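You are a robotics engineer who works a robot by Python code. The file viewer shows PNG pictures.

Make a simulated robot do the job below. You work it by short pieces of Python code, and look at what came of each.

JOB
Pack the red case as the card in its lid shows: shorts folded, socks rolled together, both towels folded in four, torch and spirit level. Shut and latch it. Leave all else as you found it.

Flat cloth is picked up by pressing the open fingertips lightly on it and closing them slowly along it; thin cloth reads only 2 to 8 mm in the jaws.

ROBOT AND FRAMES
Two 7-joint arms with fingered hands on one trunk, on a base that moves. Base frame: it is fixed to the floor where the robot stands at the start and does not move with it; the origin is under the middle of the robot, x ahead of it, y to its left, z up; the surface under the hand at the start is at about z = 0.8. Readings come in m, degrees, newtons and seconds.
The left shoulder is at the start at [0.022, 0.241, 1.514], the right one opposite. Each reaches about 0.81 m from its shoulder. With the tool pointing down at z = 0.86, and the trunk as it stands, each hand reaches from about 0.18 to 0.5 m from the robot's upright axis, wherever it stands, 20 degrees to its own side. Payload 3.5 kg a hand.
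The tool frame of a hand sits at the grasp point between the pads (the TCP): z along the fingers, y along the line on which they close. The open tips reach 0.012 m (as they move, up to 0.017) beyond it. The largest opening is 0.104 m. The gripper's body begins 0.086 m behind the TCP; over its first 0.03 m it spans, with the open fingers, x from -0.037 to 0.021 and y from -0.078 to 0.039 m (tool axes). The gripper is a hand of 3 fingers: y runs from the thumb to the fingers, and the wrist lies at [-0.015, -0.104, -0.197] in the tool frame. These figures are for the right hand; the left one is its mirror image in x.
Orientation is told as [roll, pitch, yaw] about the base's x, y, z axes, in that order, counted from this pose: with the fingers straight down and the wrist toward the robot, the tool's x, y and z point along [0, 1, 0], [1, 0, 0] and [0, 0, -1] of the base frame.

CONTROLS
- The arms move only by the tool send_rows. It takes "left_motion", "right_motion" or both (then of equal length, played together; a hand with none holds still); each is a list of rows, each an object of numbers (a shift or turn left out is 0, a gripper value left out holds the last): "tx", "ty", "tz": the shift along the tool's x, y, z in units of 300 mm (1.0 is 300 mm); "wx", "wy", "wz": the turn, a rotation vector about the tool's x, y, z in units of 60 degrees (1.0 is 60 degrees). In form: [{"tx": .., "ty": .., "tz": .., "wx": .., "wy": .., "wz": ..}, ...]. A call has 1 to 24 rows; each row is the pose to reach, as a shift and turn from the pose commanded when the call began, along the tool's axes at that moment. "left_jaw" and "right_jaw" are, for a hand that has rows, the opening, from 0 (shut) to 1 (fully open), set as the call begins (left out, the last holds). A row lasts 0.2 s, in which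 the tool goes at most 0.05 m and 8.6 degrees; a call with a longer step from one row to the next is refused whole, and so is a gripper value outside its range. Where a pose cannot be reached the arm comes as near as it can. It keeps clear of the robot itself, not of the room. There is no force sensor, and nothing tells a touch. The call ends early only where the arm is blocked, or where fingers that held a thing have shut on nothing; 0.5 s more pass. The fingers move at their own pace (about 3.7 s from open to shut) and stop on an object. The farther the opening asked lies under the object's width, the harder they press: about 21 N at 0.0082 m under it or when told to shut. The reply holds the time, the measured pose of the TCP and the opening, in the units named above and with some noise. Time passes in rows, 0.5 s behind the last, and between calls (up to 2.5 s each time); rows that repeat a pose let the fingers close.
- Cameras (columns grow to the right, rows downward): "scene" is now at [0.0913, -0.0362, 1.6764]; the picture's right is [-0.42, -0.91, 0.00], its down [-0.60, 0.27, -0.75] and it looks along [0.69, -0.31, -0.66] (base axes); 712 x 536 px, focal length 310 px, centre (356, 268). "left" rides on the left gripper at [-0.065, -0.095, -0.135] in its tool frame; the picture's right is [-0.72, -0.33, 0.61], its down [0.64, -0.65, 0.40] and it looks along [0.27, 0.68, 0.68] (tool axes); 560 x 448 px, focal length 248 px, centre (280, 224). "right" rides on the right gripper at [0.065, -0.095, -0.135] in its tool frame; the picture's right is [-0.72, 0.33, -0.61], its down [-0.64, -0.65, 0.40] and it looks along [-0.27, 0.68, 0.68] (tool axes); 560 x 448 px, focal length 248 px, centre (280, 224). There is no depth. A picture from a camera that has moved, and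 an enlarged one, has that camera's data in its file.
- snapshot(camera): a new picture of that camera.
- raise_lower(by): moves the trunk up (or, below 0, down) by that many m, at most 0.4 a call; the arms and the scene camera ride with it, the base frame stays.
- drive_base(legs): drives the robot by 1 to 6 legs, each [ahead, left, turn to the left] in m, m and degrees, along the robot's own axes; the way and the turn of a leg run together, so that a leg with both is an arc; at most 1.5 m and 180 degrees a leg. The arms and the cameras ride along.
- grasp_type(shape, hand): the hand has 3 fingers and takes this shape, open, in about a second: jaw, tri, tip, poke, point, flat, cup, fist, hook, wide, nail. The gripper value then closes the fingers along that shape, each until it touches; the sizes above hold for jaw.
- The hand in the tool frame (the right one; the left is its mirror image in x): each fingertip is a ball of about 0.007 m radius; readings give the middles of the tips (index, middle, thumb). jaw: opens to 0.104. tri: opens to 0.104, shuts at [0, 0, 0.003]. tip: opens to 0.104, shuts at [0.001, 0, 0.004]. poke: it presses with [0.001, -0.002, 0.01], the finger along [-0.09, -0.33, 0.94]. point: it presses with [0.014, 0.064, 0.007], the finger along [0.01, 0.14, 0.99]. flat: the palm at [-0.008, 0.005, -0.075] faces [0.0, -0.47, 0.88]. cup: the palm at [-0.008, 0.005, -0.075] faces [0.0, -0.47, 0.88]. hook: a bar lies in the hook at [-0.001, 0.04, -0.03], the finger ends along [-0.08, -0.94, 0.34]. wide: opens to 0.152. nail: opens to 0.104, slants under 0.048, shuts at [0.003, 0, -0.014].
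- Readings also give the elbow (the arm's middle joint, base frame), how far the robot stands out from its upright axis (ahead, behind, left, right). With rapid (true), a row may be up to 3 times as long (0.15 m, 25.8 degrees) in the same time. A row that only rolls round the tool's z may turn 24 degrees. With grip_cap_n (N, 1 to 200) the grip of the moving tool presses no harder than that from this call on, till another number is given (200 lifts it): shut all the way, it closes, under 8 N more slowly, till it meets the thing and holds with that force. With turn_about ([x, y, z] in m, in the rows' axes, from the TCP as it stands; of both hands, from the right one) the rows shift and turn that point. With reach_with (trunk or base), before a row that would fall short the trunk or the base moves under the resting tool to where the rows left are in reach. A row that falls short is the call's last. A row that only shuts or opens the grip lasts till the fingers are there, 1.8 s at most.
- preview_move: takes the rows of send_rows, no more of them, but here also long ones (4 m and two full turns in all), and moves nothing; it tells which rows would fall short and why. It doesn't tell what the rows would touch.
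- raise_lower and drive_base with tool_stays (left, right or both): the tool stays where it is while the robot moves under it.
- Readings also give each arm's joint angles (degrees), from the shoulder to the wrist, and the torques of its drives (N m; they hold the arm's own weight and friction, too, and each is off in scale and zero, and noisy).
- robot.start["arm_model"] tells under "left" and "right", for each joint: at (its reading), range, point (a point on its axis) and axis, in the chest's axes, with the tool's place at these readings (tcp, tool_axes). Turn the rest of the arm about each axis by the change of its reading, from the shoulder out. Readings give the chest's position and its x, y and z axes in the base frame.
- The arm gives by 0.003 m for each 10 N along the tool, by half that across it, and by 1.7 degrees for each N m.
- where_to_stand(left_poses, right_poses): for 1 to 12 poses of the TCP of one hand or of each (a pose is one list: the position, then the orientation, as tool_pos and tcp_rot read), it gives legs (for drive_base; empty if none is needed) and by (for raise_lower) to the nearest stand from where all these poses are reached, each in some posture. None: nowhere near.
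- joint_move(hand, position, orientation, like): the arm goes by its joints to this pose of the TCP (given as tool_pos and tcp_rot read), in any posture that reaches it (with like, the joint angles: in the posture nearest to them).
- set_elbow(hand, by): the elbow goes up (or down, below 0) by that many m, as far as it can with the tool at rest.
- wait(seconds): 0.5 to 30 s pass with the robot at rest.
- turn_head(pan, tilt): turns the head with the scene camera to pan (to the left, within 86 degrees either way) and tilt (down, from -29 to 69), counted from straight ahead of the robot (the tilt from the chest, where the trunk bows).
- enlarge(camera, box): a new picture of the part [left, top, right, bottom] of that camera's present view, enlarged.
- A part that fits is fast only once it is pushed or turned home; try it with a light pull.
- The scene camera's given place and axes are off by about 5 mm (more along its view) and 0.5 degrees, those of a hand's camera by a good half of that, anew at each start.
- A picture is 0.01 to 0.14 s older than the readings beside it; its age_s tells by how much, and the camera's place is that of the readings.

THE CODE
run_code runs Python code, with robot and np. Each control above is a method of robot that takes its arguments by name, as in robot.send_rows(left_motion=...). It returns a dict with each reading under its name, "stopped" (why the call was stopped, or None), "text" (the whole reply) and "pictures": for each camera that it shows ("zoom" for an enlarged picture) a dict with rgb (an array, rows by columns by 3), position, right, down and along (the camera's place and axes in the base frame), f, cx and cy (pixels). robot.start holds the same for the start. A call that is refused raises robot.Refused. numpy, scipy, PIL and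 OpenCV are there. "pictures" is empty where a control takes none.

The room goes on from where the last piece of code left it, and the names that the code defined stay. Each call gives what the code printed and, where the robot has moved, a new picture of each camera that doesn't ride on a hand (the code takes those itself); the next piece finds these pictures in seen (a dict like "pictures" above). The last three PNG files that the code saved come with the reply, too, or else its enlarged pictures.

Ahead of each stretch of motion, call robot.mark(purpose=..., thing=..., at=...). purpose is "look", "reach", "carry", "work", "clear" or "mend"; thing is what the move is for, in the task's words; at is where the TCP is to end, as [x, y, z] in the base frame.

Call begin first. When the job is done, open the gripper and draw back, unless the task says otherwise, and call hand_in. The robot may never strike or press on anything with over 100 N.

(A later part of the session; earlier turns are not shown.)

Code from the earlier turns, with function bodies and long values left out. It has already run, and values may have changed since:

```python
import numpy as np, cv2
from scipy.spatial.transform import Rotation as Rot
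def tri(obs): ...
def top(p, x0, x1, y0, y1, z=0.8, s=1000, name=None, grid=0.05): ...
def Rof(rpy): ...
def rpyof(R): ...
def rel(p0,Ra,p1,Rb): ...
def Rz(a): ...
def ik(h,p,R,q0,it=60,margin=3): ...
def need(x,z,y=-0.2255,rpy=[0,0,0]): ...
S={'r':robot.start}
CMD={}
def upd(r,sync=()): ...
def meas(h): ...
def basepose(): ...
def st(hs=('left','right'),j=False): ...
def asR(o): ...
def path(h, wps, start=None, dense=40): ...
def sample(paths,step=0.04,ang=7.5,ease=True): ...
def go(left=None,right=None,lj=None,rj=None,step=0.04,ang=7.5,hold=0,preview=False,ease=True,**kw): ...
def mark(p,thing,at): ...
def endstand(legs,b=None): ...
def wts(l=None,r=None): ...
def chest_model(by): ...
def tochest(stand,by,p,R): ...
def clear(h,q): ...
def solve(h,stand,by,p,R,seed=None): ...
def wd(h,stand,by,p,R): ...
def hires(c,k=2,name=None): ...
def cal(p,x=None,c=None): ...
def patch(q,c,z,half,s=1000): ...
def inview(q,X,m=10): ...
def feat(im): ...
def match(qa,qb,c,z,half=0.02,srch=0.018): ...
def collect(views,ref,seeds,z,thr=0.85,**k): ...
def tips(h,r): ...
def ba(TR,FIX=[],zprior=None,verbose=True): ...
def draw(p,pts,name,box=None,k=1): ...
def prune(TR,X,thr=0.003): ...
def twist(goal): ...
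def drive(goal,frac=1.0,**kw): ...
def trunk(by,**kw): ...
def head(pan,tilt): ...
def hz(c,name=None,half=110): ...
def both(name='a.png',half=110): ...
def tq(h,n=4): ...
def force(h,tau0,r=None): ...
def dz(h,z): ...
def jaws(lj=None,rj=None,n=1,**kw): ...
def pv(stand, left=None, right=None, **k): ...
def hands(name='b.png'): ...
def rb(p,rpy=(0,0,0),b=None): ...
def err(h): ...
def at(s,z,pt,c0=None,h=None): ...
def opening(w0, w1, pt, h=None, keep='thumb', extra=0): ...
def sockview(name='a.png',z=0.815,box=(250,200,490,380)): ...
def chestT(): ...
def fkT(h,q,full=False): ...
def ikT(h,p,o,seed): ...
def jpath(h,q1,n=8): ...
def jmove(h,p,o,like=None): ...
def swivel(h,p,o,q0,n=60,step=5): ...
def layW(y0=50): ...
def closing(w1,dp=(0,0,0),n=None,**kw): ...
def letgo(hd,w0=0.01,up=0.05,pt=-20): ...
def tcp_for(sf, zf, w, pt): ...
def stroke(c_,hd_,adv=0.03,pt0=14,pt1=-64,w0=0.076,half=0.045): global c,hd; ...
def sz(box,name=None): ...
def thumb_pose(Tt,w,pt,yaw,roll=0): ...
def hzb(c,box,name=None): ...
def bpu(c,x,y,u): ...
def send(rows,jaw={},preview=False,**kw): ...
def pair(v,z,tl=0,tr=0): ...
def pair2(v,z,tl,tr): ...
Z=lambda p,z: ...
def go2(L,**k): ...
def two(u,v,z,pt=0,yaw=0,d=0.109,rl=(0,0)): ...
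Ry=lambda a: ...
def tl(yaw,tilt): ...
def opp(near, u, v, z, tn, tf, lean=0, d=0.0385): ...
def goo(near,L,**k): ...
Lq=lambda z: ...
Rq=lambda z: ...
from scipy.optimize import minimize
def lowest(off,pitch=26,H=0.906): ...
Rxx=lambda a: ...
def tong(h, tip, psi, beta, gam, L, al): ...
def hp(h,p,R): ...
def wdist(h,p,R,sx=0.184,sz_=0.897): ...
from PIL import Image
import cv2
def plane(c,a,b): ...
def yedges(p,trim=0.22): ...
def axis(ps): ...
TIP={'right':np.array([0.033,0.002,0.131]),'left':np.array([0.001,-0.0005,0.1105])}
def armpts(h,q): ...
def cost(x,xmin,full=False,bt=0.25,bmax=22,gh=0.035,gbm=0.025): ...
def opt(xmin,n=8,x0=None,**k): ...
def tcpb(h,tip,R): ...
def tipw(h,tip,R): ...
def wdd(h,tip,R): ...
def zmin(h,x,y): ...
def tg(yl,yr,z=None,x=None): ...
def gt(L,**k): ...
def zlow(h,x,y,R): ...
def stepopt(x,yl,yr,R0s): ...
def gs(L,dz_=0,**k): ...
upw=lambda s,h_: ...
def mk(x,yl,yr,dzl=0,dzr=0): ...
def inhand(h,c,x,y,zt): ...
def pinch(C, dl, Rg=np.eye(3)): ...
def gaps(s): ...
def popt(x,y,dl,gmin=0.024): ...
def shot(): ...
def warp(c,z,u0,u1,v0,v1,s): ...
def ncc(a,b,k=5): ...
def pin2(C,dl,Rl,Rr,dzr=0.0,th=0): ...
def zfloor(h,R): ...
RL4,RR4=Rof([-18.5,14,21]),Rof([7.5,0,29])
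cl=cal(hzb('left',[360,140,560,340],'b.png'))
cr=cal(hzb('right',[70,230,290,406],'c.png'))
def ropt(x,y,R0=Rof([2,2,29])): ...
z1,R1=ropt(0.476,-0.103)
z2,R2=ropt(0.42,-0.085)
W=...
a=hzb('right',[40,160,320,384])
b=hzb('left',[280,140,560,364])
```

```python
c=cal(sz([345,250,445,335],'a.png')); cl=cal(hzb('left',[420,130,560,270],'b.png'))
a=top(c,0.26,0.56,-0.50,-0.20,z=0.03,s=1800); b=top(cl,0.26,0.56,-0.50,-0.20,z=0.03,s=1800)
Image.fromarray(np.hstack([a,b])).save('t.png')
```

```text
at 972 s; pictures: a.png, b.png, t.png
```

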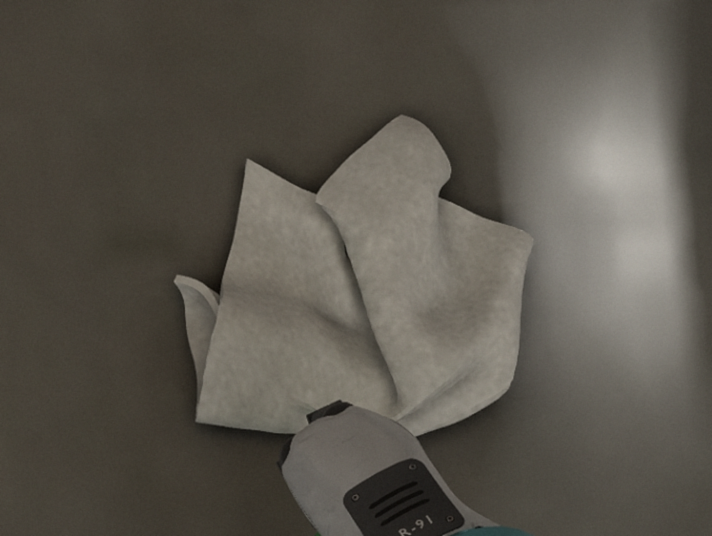

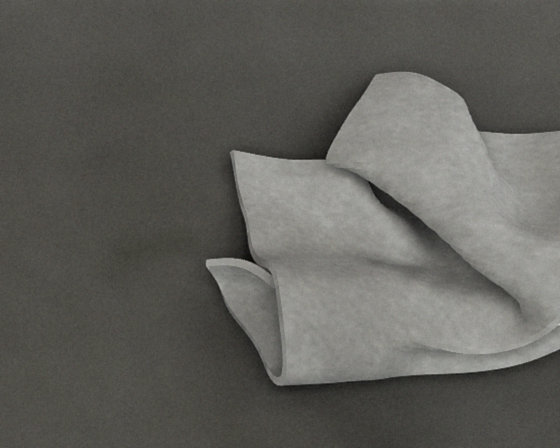

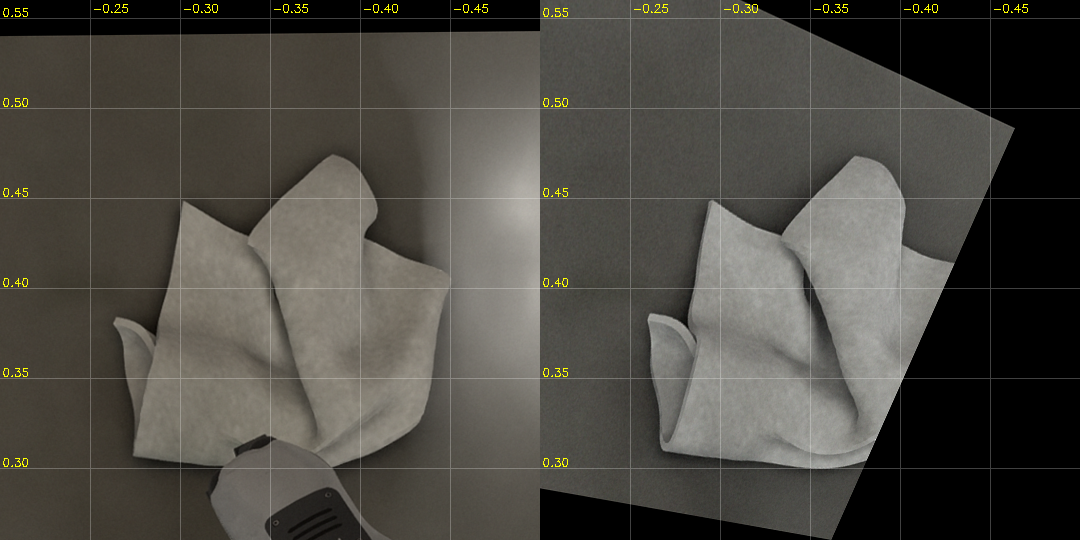

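```python
R0=Rof([2,2,12])
ST=[]
for x,y in [(0.49,-0.28),(0.45,-0.275),(0.40,-0.27),(0.33,-0.265),(0.27,-0.265)]:
    z,R=ropt(x,y,R0); ST.append(((x,y,z+0.001),R))
W=[tipw('right',(0.42,-0.10,0.09),R2),tipw('right',(0.47,-0.28,0.09),ST[0][1])]+[tipw('right',p,R) for p,R in ST]
print(go(right=W,preview=True))
```

```text
0.49 -0.28 0.0221 [-11.  -0.   8.]
0.45 -0.275 0.0091 [-10.   2.   8.]
0.4 -0.27 0.0022 [-15.   0.  12.]
0.33 -0.265 0.0022 [-15.  -0.  12.]
0.27 -0.265 0.0022 [-15.  -0.  12.]
right hand would fall short: row 14, 15 (row 14: the arm would meet the robot's body; short by 0.03 m and 0.0 degrees; no clear posture reaches the last pose from here; with reach_with the robot looks for a place from which the rows are in reach)
at 972 s; pictures: scene
```

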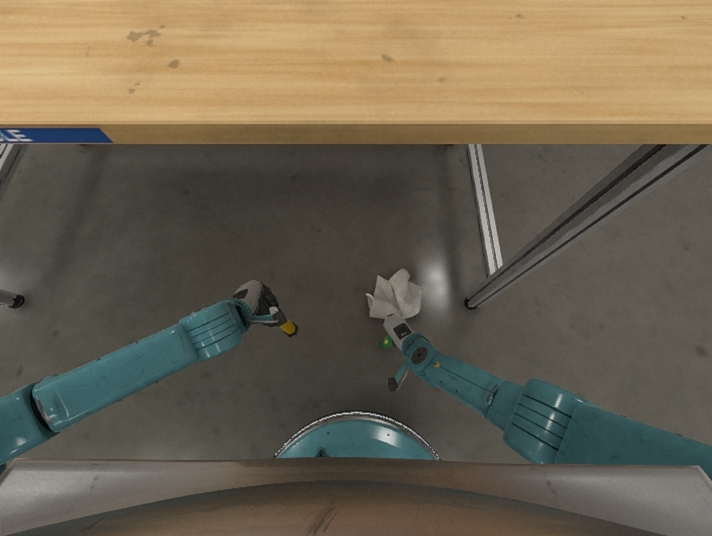

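```python
def fl(x,y,rpy,e=0.002):
    R=Rof(rpy); return ((x,y,max(zlow('right',x,y,R),zfloor('right',R))+e),R)
ST=[fl(0.49,-0.28,[-11,0,8],0.001),fl(0.45,-0.275,[-11,2,8],0.001),fl(0.42,-0.272,[-13,3,8],0.002),fl(0.36,-0.268,[-14,3,8]),fl(0.30,-0.265,[-14,8,8])]
print([np.round(p,4) for p,R in ST])
W0=[tipw('right',(0.425,-0.12,0.075),R2),tipw('right',(0.47,-0.28,0.09),ST[0][1])]
t=go(right=W0+[tipw('right',p,R) for p,R in ST],preview=True); print(t)
if t.startswith('every'):
    mark('mend','white towel',(0.46,-0.38,0.22))
    go(right=W0); drive((-0.015,-0.10,0.0)); st(('right',),j=True)
    a=hzb('right',[40,160,320,384],'h.png')
```

```text
[array([ 0.49  , -0.28  ,  0.0231]), array([ 0.45 , -0.275,  0.01 ]), array([ 0.42  , -0.272 ,  0.0054]), array([ 0.36  , -0.268 ,  0.0051]), array([ 0.3  , -0.265,  0.006])]
every row is in reach
left T [0.4178 0.081  0.3484] rpy [-12.   12.8  21.5] err mm [0. 0. 0.] w 0.0248
right T [ 0.4504 -0.3781  0.2238] rpy [-11.    0.2   8.2] err mm [0. 0. 0.] w 0.0132
t 976.3 base [-0.018  -0.0994  0.6   ] chest z 0.9085
right T [ 0.4504 -0.3781  0.2238] rpy [-11.    0.2   8.2] err mm [0. 0. 0.] w 0.0132
   q [29.3, 31.4, -54.1, 69.2, -31.6, -31.4, 74.7] tq [5.78, 4.36, 2.87, 4.23, -0.22, 0.01, 0.03] elbow [ 0.1938 -0.4793  0.63  ]
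t 976.3 base [-0.018  -0.0994  0.6   ] chest z 0.9085
at 976 s; pictures: scene, h.png
```

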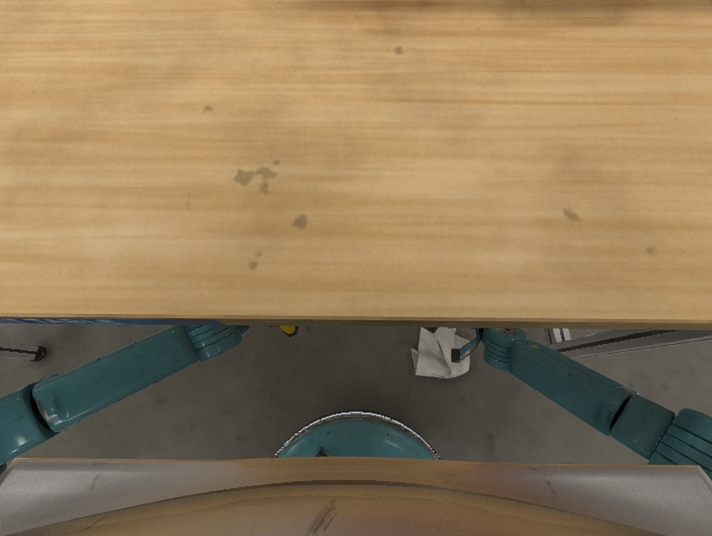

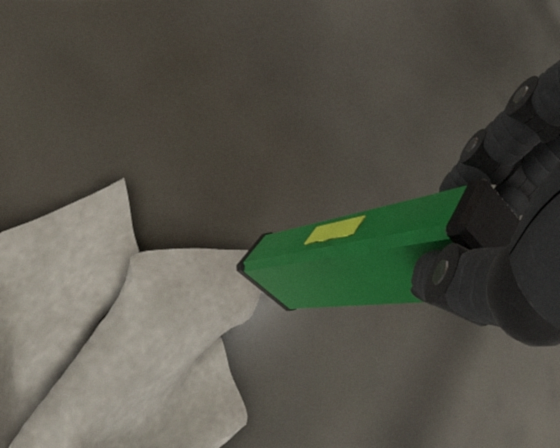

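```python
ST=[fl(0.48,-0.25,[-10,0,8],0.001),fl(0.45,-0.255,[-10,2,8],0.001),fl(0.42,-0.26,[-13,3,8],0.002),fl(0.36,-0.268,[-14,3,8]),fl(0.30,-0.268,[-14,8,8])]
print([np.round(p,4) for p,R in ST])
W=[tipw('right',(0.48,-0.25,0.06),ST[0][1])]+[tipw('right',p,R) for p,R in ST]
t=go(right=W,preview=True); print(t)
mark('mend','white towel',W[-1][0])
go(right=W[:4],step=0.015); st(('right',),j=True)
a=hzb('right',[40,160,320,384])
go(right=W[4:],step=0.015); st(('right',),j=True)
b=hzb('right',[40,160,320,384])
Image.fromarray(np.hstack([a['rgb'],b['rgb']])).save('h.png')
c=cal(sz([385,340,505,440],'a.png'))
```

```text
[array([ 0.48  , -0.25  ,  0.0187]), array([ 0.45  , -0.255 ,  0.0094]), array([ 0.42  , -0.26  ,  0.0054]), array([ 0.36  , -0.268 ,  0.0051]), array([ 0.3  , -0.268,  0.006])]
every row is in reach
right T [ 0.4085 -0.3472  0.1399] rpy [-13.    2.8   8.7] err mm [-0.2  0.6  0.1] w 0.0128
   q [33.2, 9.7, -49.2, 28.7, -75.8, -21.3, 109.3] tq [4.45, 0.24, 0.25, 2.03, 0.0, -0.24, 0.08] elbow [ 0.2163 -0.3706  0.601 ]
t 979.5 base [-0.0175 -0.099   0.6   ] chest z 0.9086
right T [ 0.3    -0.3532  0.1396] rpy [-13.8   7.9   8.7] err mm [ 0.  -0.1  0.3] w 0.0126
   q [17.4, 15.8, -45.5, 47.4, -64.6, -26.8, 92.6] tq [-1.87, 2.21, 0.01, 2.46, 0.16, 0.03, -0.01] elbow [ 0.1359 -0.404   0.605 ]
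t 981.6 base [-0.0175 -0.099   0.6   ] chest z 0.9086
at 982 s; pictures: scene, h.png, a.png
```

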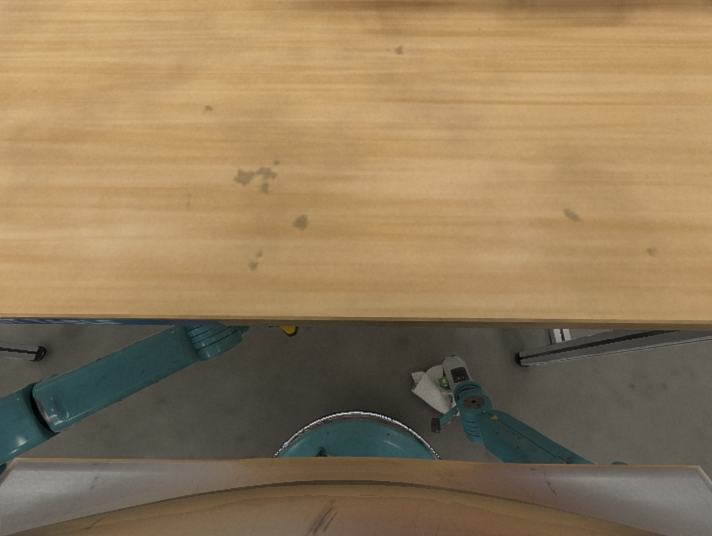

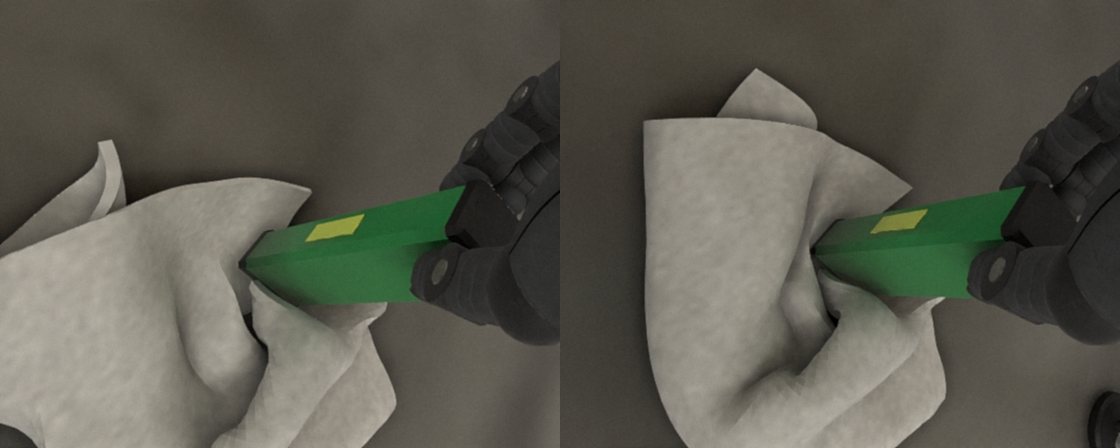

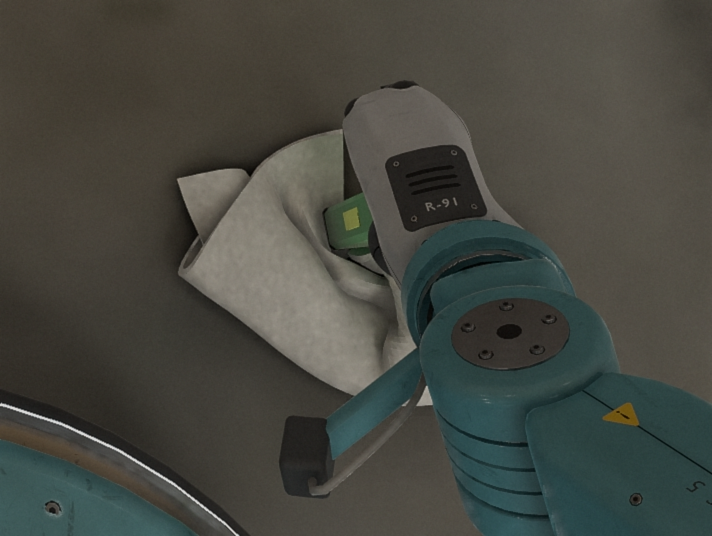

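```python
def pvs(L):
    t=gs(L,preview=True); return t[:330]
st0=[(( 0.40,0.15,0.2),RL4,(0.42,-0.08,0.2),RR4),pin2((0.345,0.047,0.10),0.0,RL4,RR4)]
for mid,end in [(((0.30,0.04,0.40),-10),((0.17,0.02,0.42),-30)),(((0.30,0.04,0.45),-10),((0.17,0.02,0.47),-30)),(((0.30,0.04,0.45),-20),((0.17,0.02,0.47),-45)),(((0.30,0.04,0.40),-20),((0.15,0.02,0.42),-45)),(((0.30,0.04,0.40),-10),((0.18,0.02,0.42),-20))]:
    L=st0+[pin2(mid[0],0.0,RL4,RR4,0,mid[1]),pin2(end[0],0.0,RL4,RR4,0,end[1]),pin2((end[0][0],end[0][1],0.26),0.0,RL4,RR4,0,end[1])]
    print(mid,end,pvs(L))
```

```text
((0.3, 0.04, 0.4), -10) ((0.17, 0.02, 0.42), -30) left hand would fall short: row 19, 20 (row 19: joint 4 at its end (1 is at the shoulder); short by 0.037 m and 7.0 degrees; another posture of the arm reaches the last pose; with reach_with the robot looks for a place from which the rows are in reach)
right hand would fall short: row 18, 19, 20, 21 (row 18: the arm would meet t
((0.3, 0.04, 0.45), -10) ((0.17, 0.02, 0.47), -30) left hand would fall short: row 17, 18, 19, 20 (row 17: joint 4 at its end (1 is at the shoulder); short by 0.031 m and 1.0 degrees; another posture of the arm reaches the last pose; with reach_with the robot looks for a place from which the rows are in reach)
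right hand would fall short: row 17, 18, 19, 20, 21, 22 (row 17: the 
((0.3, 0.04, 0.45), -20) ((0.17, 0.02, 0.47), -45) left hand would fall short: row 17 (row 17: joint 4, 6 at its end (1 is at the shoulder); short by 0.01 m and 1.0 degrees; another posture of the arm reaches the last pose; with reach_with the robot looks for a place from which the rows are in reach)
((0.3, 0.04, 0.4), -20) ((0.15, 0.02, 0.42), -45) every row is in reach
((0.3, 0.04, 0.4), -10) ((0.18, 0.02, 0.42), -20) left hand would fall short: row 18, 19, 20, 21 (row 18: joint 4 at its end (1 is at the shoulder); short by 0.005 m and 0.0 degrees; another posture of the arm reaches the last pose; with reach_with the robot looks for a place from which the rows are in reach)
right hand would fall short: row 18, 19, 20, 21, 22 (row 18: the arm 
at 982 s; pictures: scene
```

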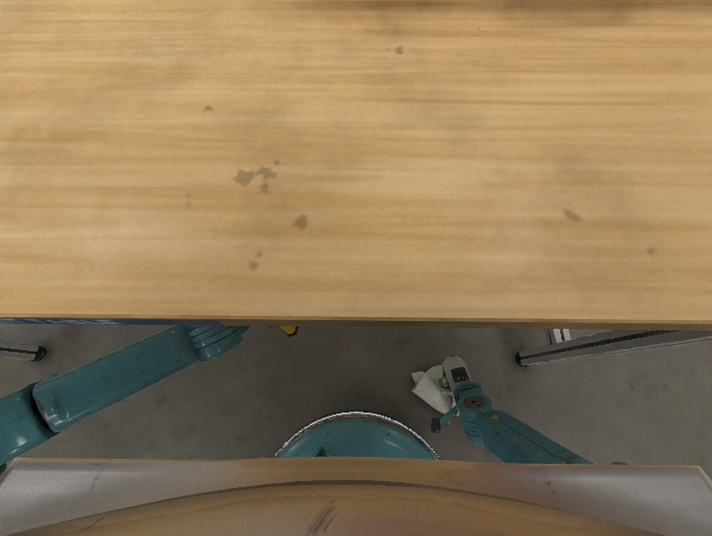

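```python
import re
def probe(h,p0,p1,R,n=12):
    b=basepose(); W=[rb(p0,R)]
    pts=[np.array(p0)+(np.array(p1)-np.array(p0))*k/n for k in range(n+1)]
    rows=[rel(*CMD[h],*rb(p,R)) for p in pts]
    t=robot.preview_move(**{h+'_motion':rows})['text']
    m=re.search(r'row (\d+): ([^;]*); short by ([\d.]+)',t)
    print(h,np.round(p0,2),'->',(np.round(pts[int(m.group(1))-1],3),m.group(2),m.group(3)) if m else t[:60])
for z in (0.30,0.35,0.40,0.45,0.50,0.55):
    for pit in (45,60):
        probe('left',(0.30,0.03,z),(0.0,0.03,z),Ry(pit)@RL4,20)
```

```text
left [0.3  0.03 0.3 ] -> (array([0.225, 0.03 , 0.3  ]), "the arm would meet the robot's body", '0.006')
left [0.3  0.03 0.3 ] -> (array([0.225, 0.03 , 0.3  ]), "the arm would meet the robot's body", '0.013')
left [0.3  0.03 0.35] -> (array([0.195, 0.03 , 0.35 ]), "the arm would meet the robot's body", '0.007')
left [0.3  0.03 0.35] -> (array([0.18, 0.03, 0.35]), "the arm would meet the robot's body", '0.018')
left [0.3  0.03 0.4 ] -> (array([0.195, 0.03 , 0.4  ]), "the arm would meet the robot's body", '0.007')
left [0.3  0.03 0.4 ] -> (array([0.18, 0.03, 0.4 ]), "the arm would meet the robot's body", '0.018')
left [0.3  0.03 0.45] -> (array([0.195, 0.03 , 0.45 ]), "the arm would meet the robot's body", '0.007')
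left [0.3  0.03 0.45] -> (array([0.18, 0.03, 0.45]), "the arm would meet the robot's body", '0.018')
left [0.3  0.03 0.5 ] -> (array([0.195, 0.03 , 0.5  ]), "the arm would meet the robot's body", '0.008')
left [0.3  0.03 0.5 ] -> (array([0.18, 0.03, 0.5 ]), "the arm would meet the robot's body", '0.018')
left [0.3  0.03 0.55] -> (array([0.195, 0.03 , 0.55 ]), "the arm would meet the robot's body", '0.011')
left [0.3  0.03 0.55] -> (array([0.18, 0.03, 0.55]), "the arm would meet the robot's body", '0.007')
at 982 s; pictures: scene
```

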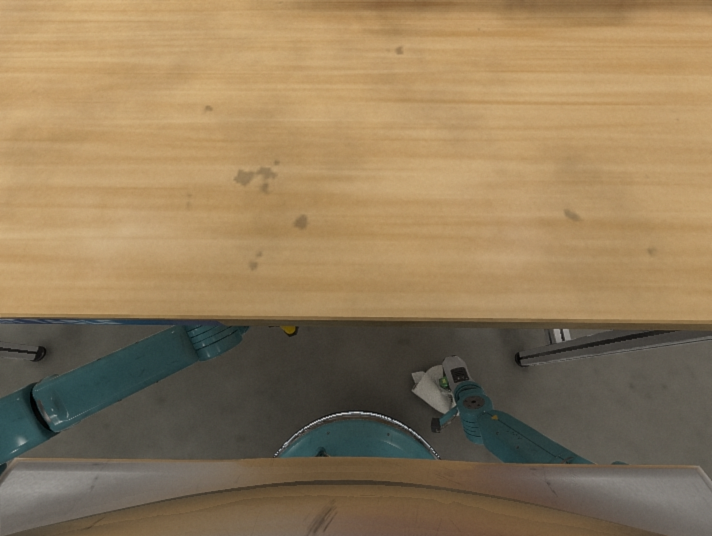

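```python
mark('mend','white towel',CMD['right'][0]+[-0.13,0,0])
r=robot.drive_base(legs=[[-0.045,0,0],[-0.045,0,0],[-0.045,0,0]]); upd(r,('left','right')); st(('right',),j=True)
cr=cal(hzb('right',[40,160,320,384],'h.png'))
c=cal(sz([385,340,505,440],'a.png'))
```

```text
right T [ 0.1629 -0.355   0.1402] rpy [-13.8   7.8   8.4] err mm [0. 0. 0.] w 0.0141
   q [17.2, 15.9, -45.4, 47.8, -64.5, -27.0, 92.6] tq [-1.99, 1.47, -0.37, 1.74, 0.24, 0.02, -0.04] elbow [-0.0024 -0.406   0.605 ]
t 991.2 base [-0.1553 -0.1021  0.2   ] chest z 0.9085
at 991 s; pictures: scene, h.png, a.png
```

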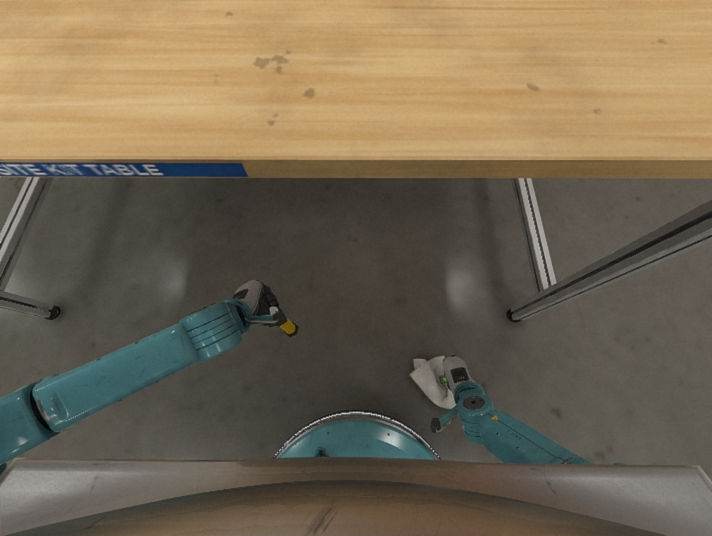

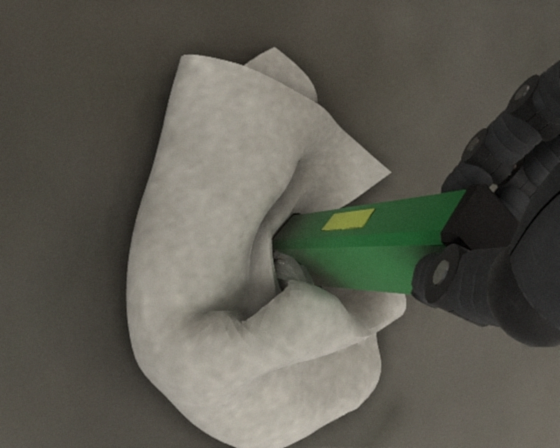

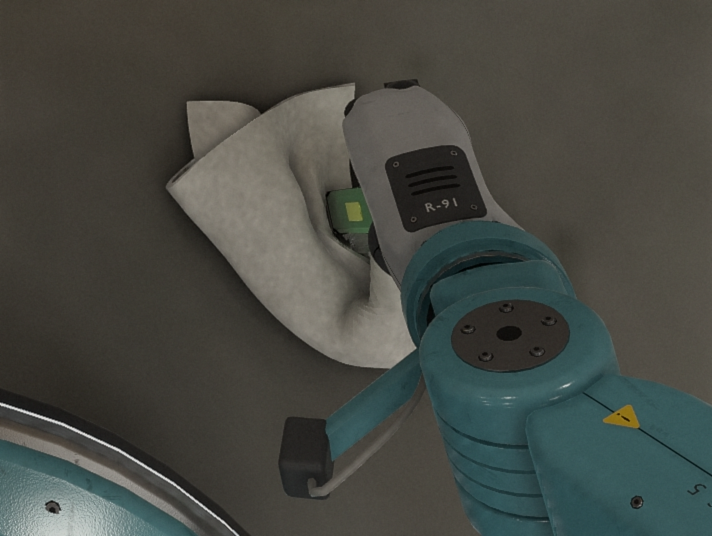

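```python
p,R=CMD['right']
mark('mend','spirit level',p+[0.01,0,0.09])
go(right=[(p+[0.004,0,0.03],R),(p+[0.01,0,0.09],R)],step=0.02); st(('right',),j=True)
cr=cal(hzb('right',[120,220,320,380],'h.png'))
c=cal(sz([385,340,505,440],'a.png'))
print(S['r']['right_fingertips'])
```

```text
right T [ 0.1732 -0.3548  0.2305] rpy [-13.7   7.8   8.4] err mm [0.3 0.2 0.3] w 0.0132
   q [7.2, 29.8, -43.9, 85.6, -36.6, -41.7, 64.1] tq [-0.96, 4.08, 0.88, 5.11, -0.17, -0.04, -0.02] elbow [-0.0434 -0.4761  0.638 ]
t 992.7 base [-0.1553 -0.1021  0.2   ] chest z 0.9085
[[0.0066, 0.0142, 0.0041], [-0.0111, 0.0156, 0.0038], [-0.0011, -0.0162, 0.0028]]
at 993 s; pictures: scene, h.png, a.png
```

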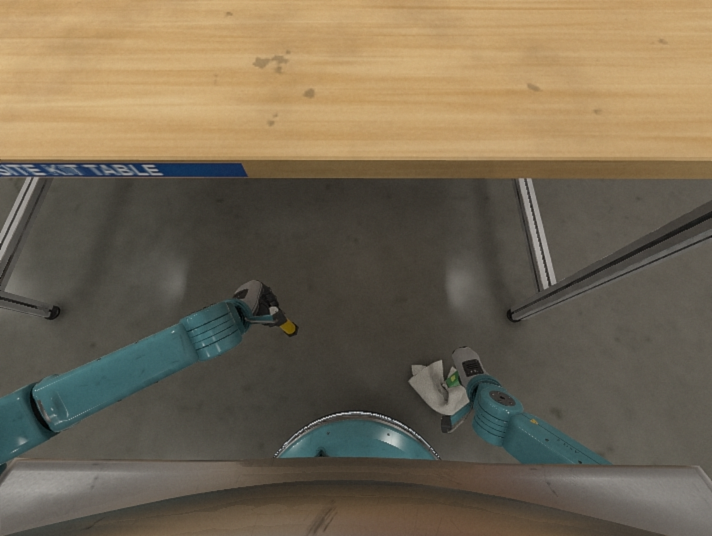

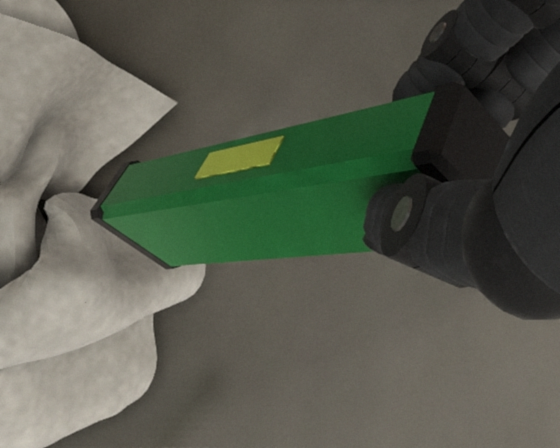

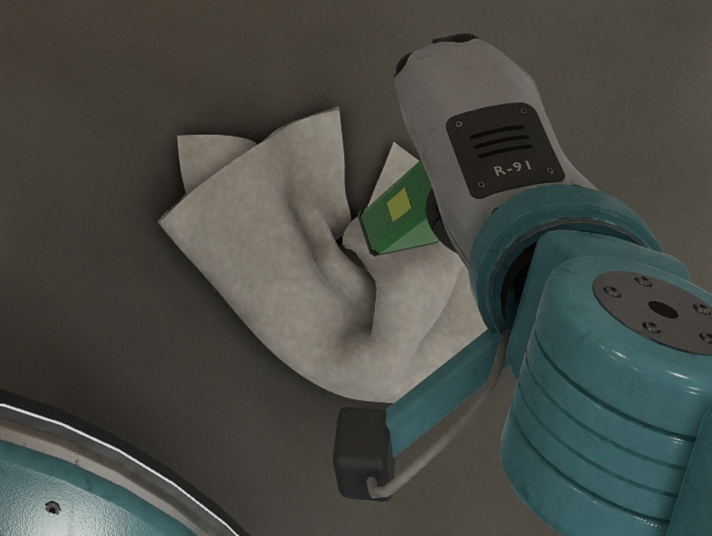

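```python
p,R=meas('right')
for zt in (0.128,0.1325,0.136): print(zt,inhand('right',cr,152.5,214,zt).round(4))
for a,b in [((135,162),(360,213)),((92,213),(374,254))]:
    X=tri(cr,a,c,b) if False else None
try:
    for a,b in [((135,162),(360,213)),((92,213),(374,254))]:
        X=tri((cr,*a),(c,*b)); print(X)
except Exception as e: print(e)
t=top(c,0.0,0.26,-0.50,-0.20,z=0.03,s=2400,name='t.png')
```

```text
0.128 [ 0.0247 -0.0027  0.128 ]
0.1325 [ 0.024  -0.0011  0.1325]
0.136 [0.0235 0.     0.136 ]
tri() takes 1 positional argument but 2 were given
at 993 s; pictures: t.png
```

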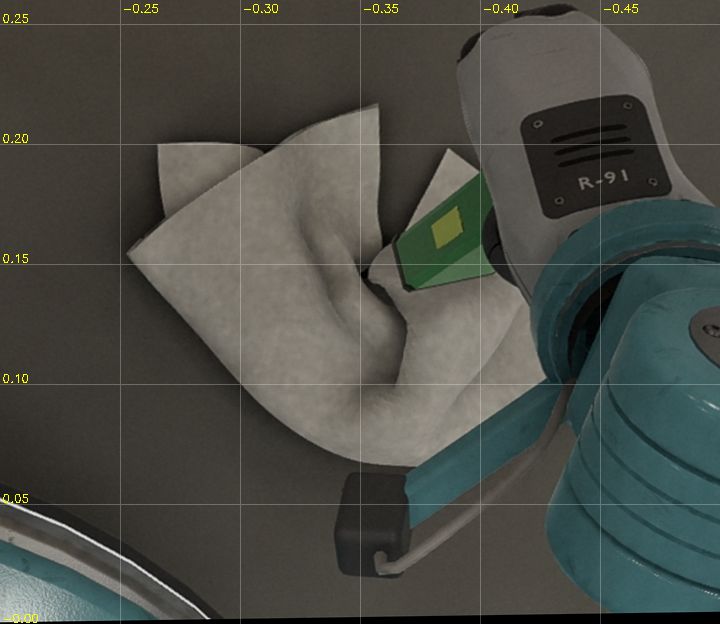

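```python
for a,b in [((135,162),(359,213)),((92,213),(374,254))]:
    X,e=tri([(cr,*a),(c,*b)]); print((R.T@(X-p)).round(4),e)
# the level's near end in the hand camera, for its length along the fingers
print(inhand('right',cr,436,91,-0.012).round(4), inhand('right',cr,413,160,-0.012).round(4))
cl=cal(hzb('left',[260,210,420,338],'b.png')); c3=cal(sz([255,300,315,345],'a.png'))
```

```text
[0.0421 0.0034 0.1143] [array([-1.1, -1.3]), array([1.2, 0.1])]
[ 0.0411 -0.0159  0.1193] [array([1.3, 1.6]), array([-1.3, -0.1])]
[ 0.0091  0.0069 -0.012 ] [ 0.0071 -0.0114 -0.012 ]
at 993 s; pictures: b.png, a.png
```

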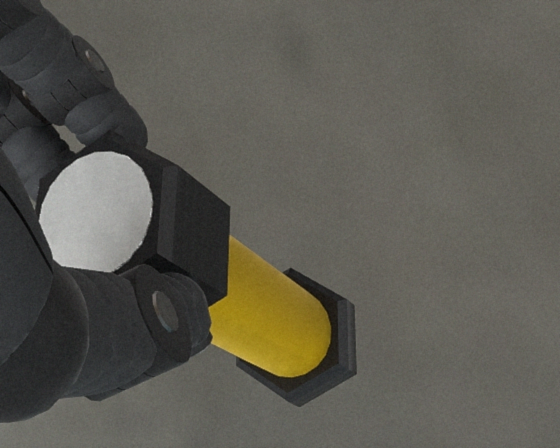

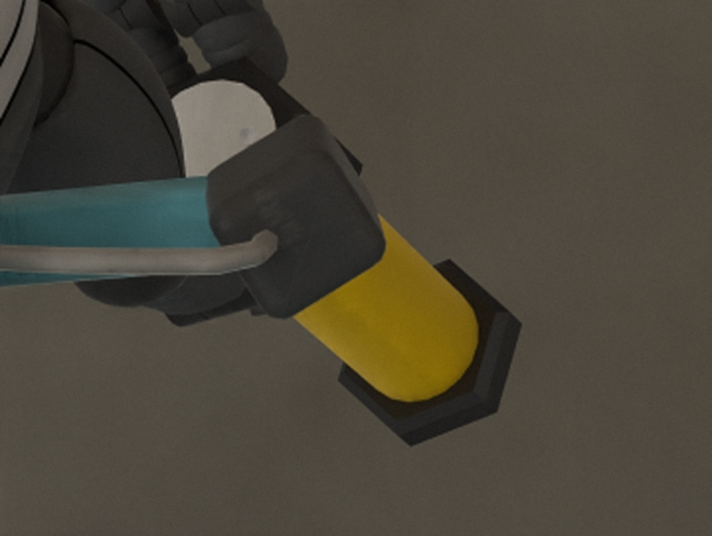

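```python
TIP['right']=np.array([0.0245,-0.002,0.130])
SW6=[mk(0.335,0.155,-0.045)]+[popt(0.345,0.047,d) for d in (-0.09,-0.05,-0.03,-0.015,-0.005,0.005)]
mark('mend','white towel',(0.13,-0.41,0.22))
drive((-0.217,-0.412,0.0))
print(gs([upw(SW6[0],0.08)]+SW6,preview=True))
gs([upw(SW6[0],0.075)]); st(('left','right'),j=True)
c=cal(sz([290,310,400,393],'a.png'))
b=basepose(); t=top(c,0.0,0.26,-0.50,-0.20,z=0.03,s=2400)
im=t.copy()
for s in SW6:
    for q,col in ((s[0],(255,200,0)),(s[2],(0,255,0))):
        w=Rz(b[2])@np.array(q)+[b[0],b[1],0]; cv2.circle(im,(int((-0.20-w[1])*2400),int((0.26-w[0])*2400)),5,col,-1)
Image.fromarray(im).save('t.png')
```

```text
0.335 0.155 -0.045 0.0105 0.0088 [-9. 13. 21.] [ 3.  7. 28.] 0.117 0.027
-0.09 z 0.0254 0.0274 [0.318 0.102 0.017] [ 0.372 -0.009  0.023] [-16.  12.  21.] [-1.  0. 28.] 0.053 0.027
-0.05 z 0.0291 0.0311 [0.327 0.084 0.02 ] [0.364 0.009 0.026] [-17.  13.  21.] [ 0.  0. 29.] 0.031 0.027
-0.03 z 0.0311 0.0331 [0.331 0.075 0.022] [0.359 0.018 0.028] [-17.  13.  21.] [ 1.  0. 29.] 0.024 0.027
-0.015 z 0.0327 0.0347 [0.334 0.068 0.024] [0.356 0.025 0.029] [-17.  15.  21.] [ 1. -0. 29.] 0.024 0.027
-0.005 z 0.0338 0.0358 [0.336 0.063 0.025] [0.354 0.03  0.03 ] [-17.  15.  21.] [ 2. -0. 29.] 0.024 0.027
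0.005 z 0.0352 0.0372 [0.338 0.059 0.026] [0.352 0.035 0.031] [-18.  15.  21.] [ 3. -1. 29.] 0.024 0.028
left T [ 0.2232 -0.2271  0.3484] rpy [-12.   12.8  21.1] err mm [0. 0. 0.] w 0.0254
right T [ 0.1117 -0.6602  0.23  ] rpy [-13.7   7.8   8.3] err mm [0. 0. 0.] w 0.013
t 994.9 base [-0.2172 -0.4068  0.1   ] chest z 0.9085
every row is in reach
left T [ 0.1375 -0.2382  0.1935] rpy [-9.4 12.7 21.1] err mm [-0.1  0.  -0.2] w 0.0252
   q [22.3, 24.3, -59.6, 70.7, -26.7, -39.1, 107.9] tq [1.55, 2.18, 0.98, 3.45, -0.29, 0.22, 0.05] elbow [-0.0432 -0.0656  0.614 ]
right T [ 0.1481 -0.47    0.2113] rpy [ 2.6  6.9 28.4] err mm [-0.2 -0.8 -0. ] w 0.0137
   q [24.6, 15.3, -58.6, 69.8, -18.3, -29.3, 47.4] tq [2.73, -1.32, 0.59, 5.64, -0.04, 0.34, 0.03] elbow [-0.0315 -0.7043  0.601 ]
t 997.1 base [-0.2169 -0.4093  0.    ] chest z 0.9086
at 997 s; pictures: scene, a.png, t.png
```

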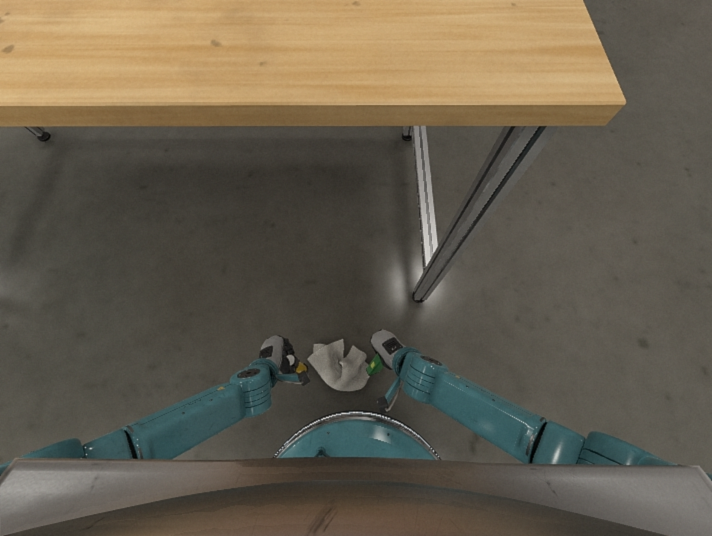

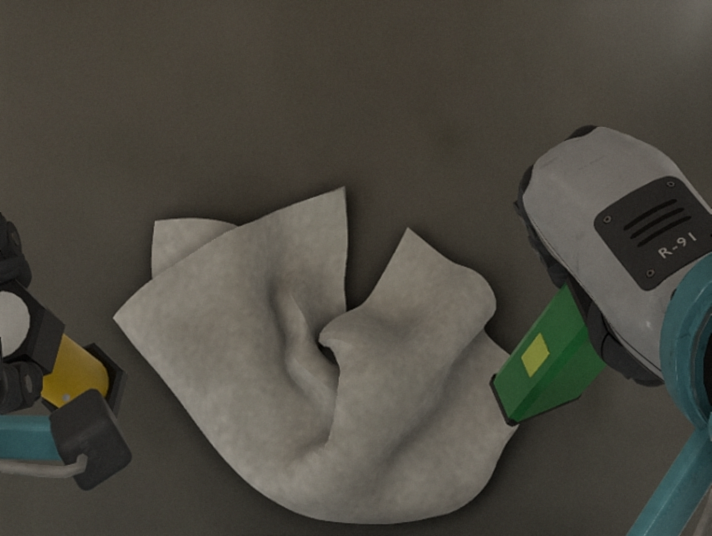

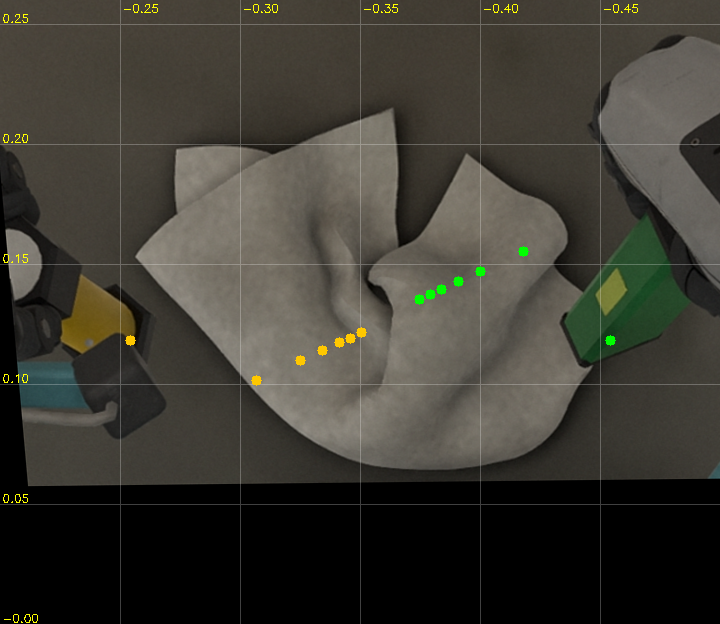

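```python
s0=mk(0.335,0.15,-0.068); s1=mk(0.345,0.125,-0.04); s1=((0.322,0.125,s1[0][2]),s1[1],(0.36,-0.04,s1[2][2]+0.002),s1[3])
L=[upw(s0,0.04),s0,s1]+SW6[1:4]
print(gs(L,preview=True))
def both(name='h.png'):
    a=cal(hzb('left',[280,210,520,402])); b=cal(hzb('right',[60,200,300,392]))
    Image.fromarray(np.hstack([a['rgb'],b['rgb']])).save(name); return a,b
a0,b0=both('h0.png')
mark('mend','white towel',tipw('right',SW6[3][2],SW6[3][3])[0])
gs(L[:2],step=0.03); gs(L[2:],step=0.015); st(('left','right'))
a1,b1=both()
c=cal(sz([300,320,390,388],'a.png'))
```

```text
0.335 0.15 -0.068 0.011 0.0082 [-10.  13.  21.] [-0.  9. 33.] 0.125 0.027
0.345 0.125 -0.04 0.0157 0.0107 [-11.  13.  21.] [ 2.  5. 27.] 0.093 0.027
every row is in reach
left T [ 0.1301 -0.308   0.1281] rpy [-17.1  13.3  20.6] err mm [ 0.3 -0.6 -0.4] w 0.0248
right T [ 0.1576 -0.4142  0.1575] rpy [ 1.1  0.1 28.7] err mm [ 0.  -0.4  0.1] w 0.0145
t 1002.0 base [-0.2169 -0.4093  0.    ] chest z 0.9086
at 1002 s; pictures: scene, h0.png, h.png, a.png
```

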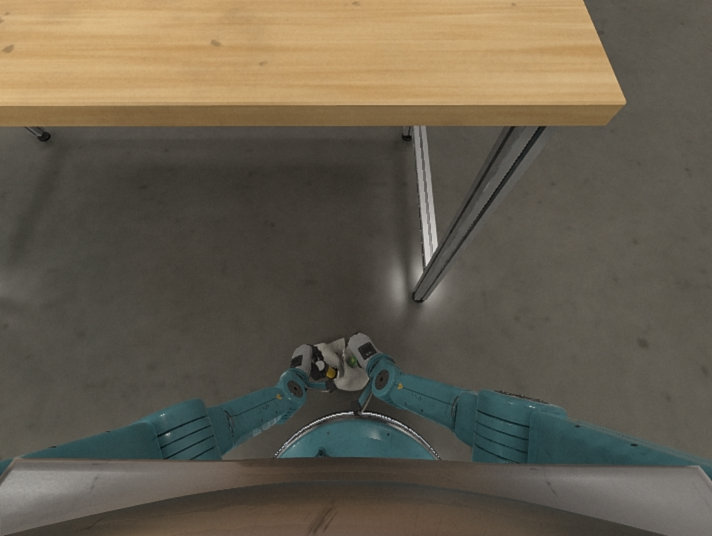

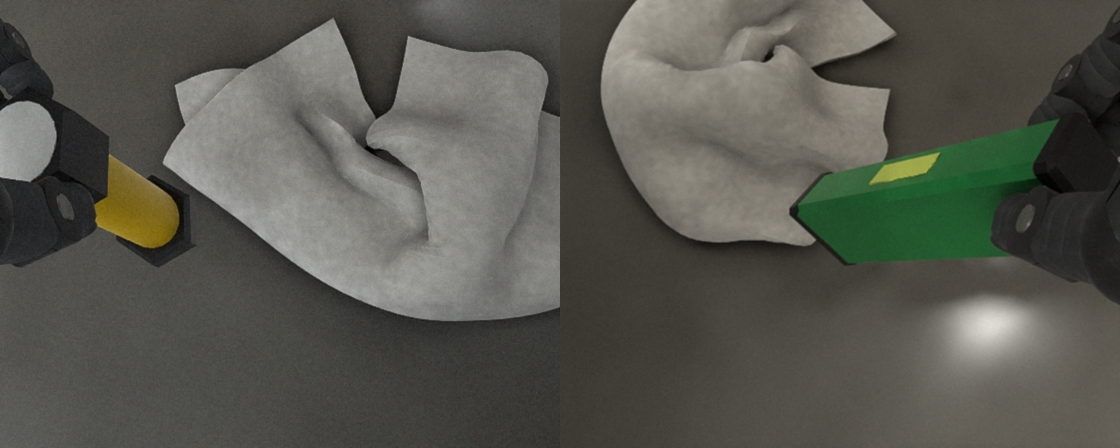

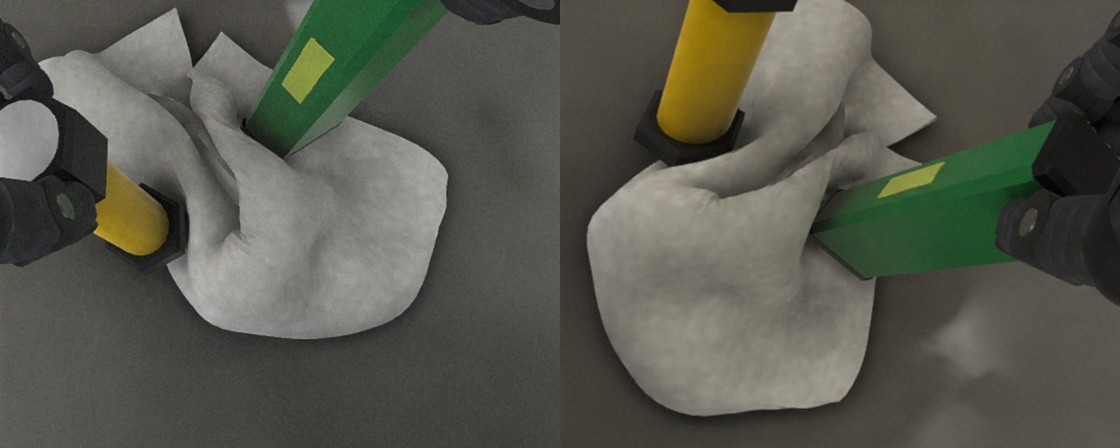

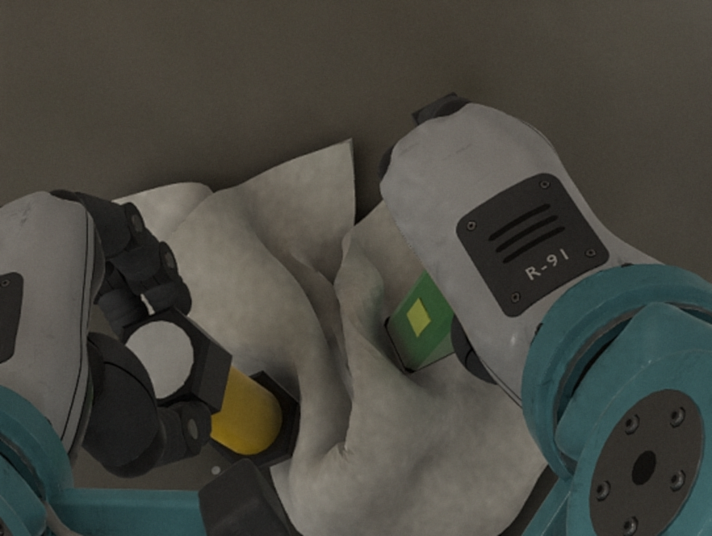

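```python
Rl,Rr=SW6[4][1],SW6[4][3]; Rl2,Rr2=SW6[5][1],SW6[5][3]
L=[pin2((0.345,0.047,0.037),-0.020,Rl,Rr,0.002),
   pin2((0.342,0.042,0.15),-0.017,Rl,Rr,0.001,0),
   pin2((0.33,0.03,0.29),-0.014,Rl2,Rr2,0.0,-10),
   pin2((0.275,0.012,0.385),-0.011,Rl2,Rr2,0.0,-26),
   pin2((0.185,-0.002,0.39),-0.008,Rl2,Rr2,0.0,-42),
   pin2((0.178,-0.006,0.305),-0.006,Rl2,Rr2,0.0,-40)]
print([np.round(gaps(s),3) for s in L])
t=gs(L,preview=True); print(t)
if t.startswith('every'):
    mark('mend','white towel',tipw('right',L[-1][2],L[-1][3])[0])
    ok=gs(L,step=0.042,ang=7.5); st(('left','right'),j=True)
    a1,b1=both()
    c=cal(sz([280,350,440,470],'a.png'))
```

```text
[array([0.026, 0.031]), array([0.025, 0.079]), array([0.026, 0.167]), array([0.025, 0.217]), array([0.025, 0.184]), array([0.024, 0.1  ])]
every row is in reach
left T [ 0.0311 -0.3694  0.374 ] rpy [ 4.4 51.1 34. ] err mm [1.2 0.5 0.6] w 0.0248
   q [19.8, 19.0, -53.6, 110.4, 18.3, -93.8, 87.1] tq [-0.38, -1.83, -1.35, 3.86, 1.08, 0.07, -0.21] elbow [-0.0536 -0.091   0.607 ]
right T [ 0.0604 -0.4571  0.3849] rpy [23.5 34.3 35.8] err mm [ 0.8 -0.3  0.7] w 0.0147
   q [36.2, 31.2, -68.8, 113.2, 31.7, -72.3, 45.4] tq [2.7, 0.2, 1.24, 6.98, 0.52, 0.33, 0.12] elbow [ 0.021  -0.7815  0.632 ]
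t 1005.7 base [-0.2169 -0.4093  0.    ] chest z 0.9087
at 1006 s; pictures: scene, h.png, a.png
```

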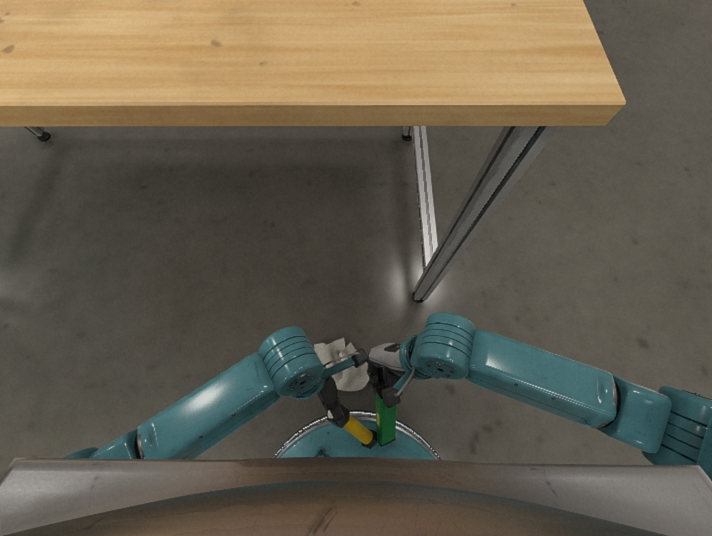

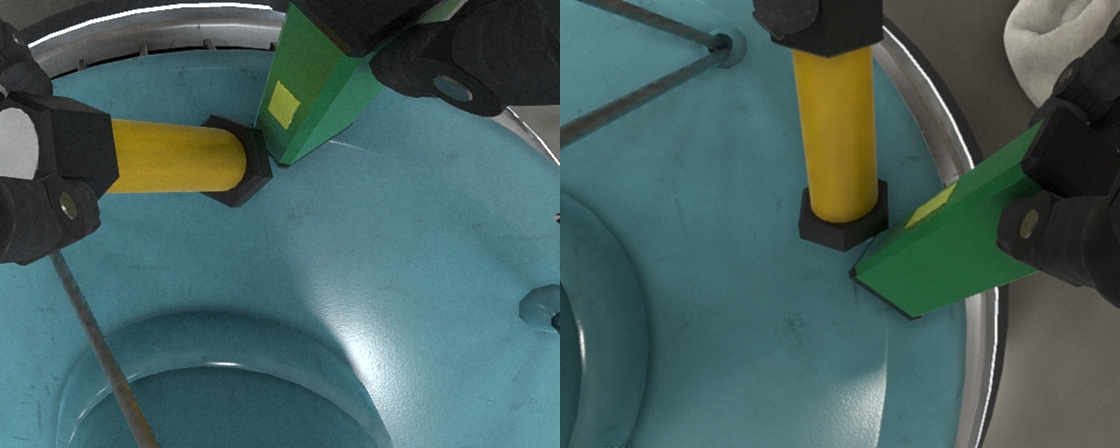

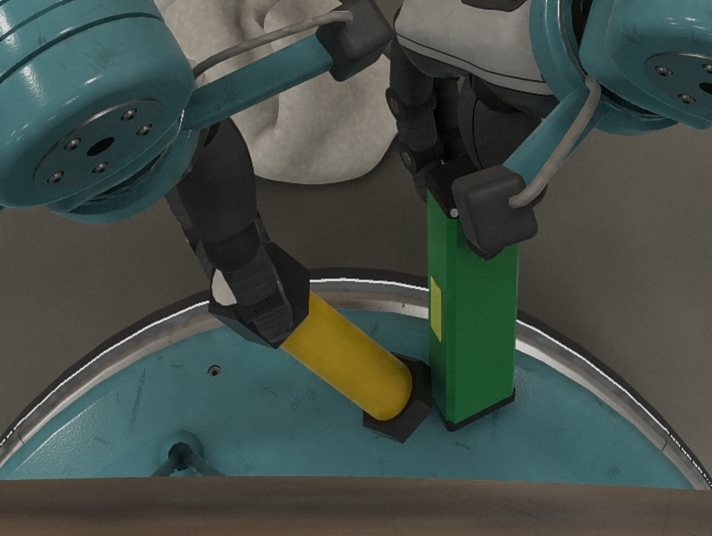

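```python
b=basepose()
def relb(X): return Rz(-b[2])@(X-[b[0],b[1],0])
for nm,obs in [('level corner',[(a1,285,167),(b1,292,274),(c,450,430)]),('torch corner',[(a1,237,207),(b1,241,236),(c,402,442)]),('anchor',[(b1,160,43),(c,180,455)])]:
    X,e=tri(obs); print(nm,relb(X).round(3),'r',np.hypot(*relb(X)[:2]).round(3),e)
    for h in ('left','right'):
        p,R=meas(h); print('   in',h,(R.T@(X-p)).round(3))
hands('h.png')
print(S['r']['left_fingertips'],S['r']['right_fingertips'])
```

```text
level corner [ 0.18  -0.049  0.289] r 0.187 [array([-2.1,  0.5]), array([0. , 2.7]), array([-0.3, -1.5])]
   in left [-0.046 -0.     0.133]
   in right [ 0.002 -0.012  0.136]
torch corner [ 0.178 -0.025  0.312] r 0.18 [array([ 1.1, -0. ]), array([0.4, 1.6]), array([-2.3, -0.3])]
   in left [-0.023 -0.011  0.111]
   in right [ 0.031 -0.015  0.12 ]
anchor [0.167 0.075 0.277] r 0.183 [array([-0.9,  1.5]), array([-1. , -1.6])]
   in left [0.067 0.046 0.103]
   in right [0.111 0.046 0.156]
[[-0.0064, 0.018, 0.004], [0.0103, 0.0195, 0.004], [-0.0009, -0.0234, 0.0029]] [[0.0046, 0.014, 0.0037], [-0.0102, 0.0137, 0.0024], [-0.0005, -0.0171, 0.0031]]
at 1006 s; pictures: h.png
```

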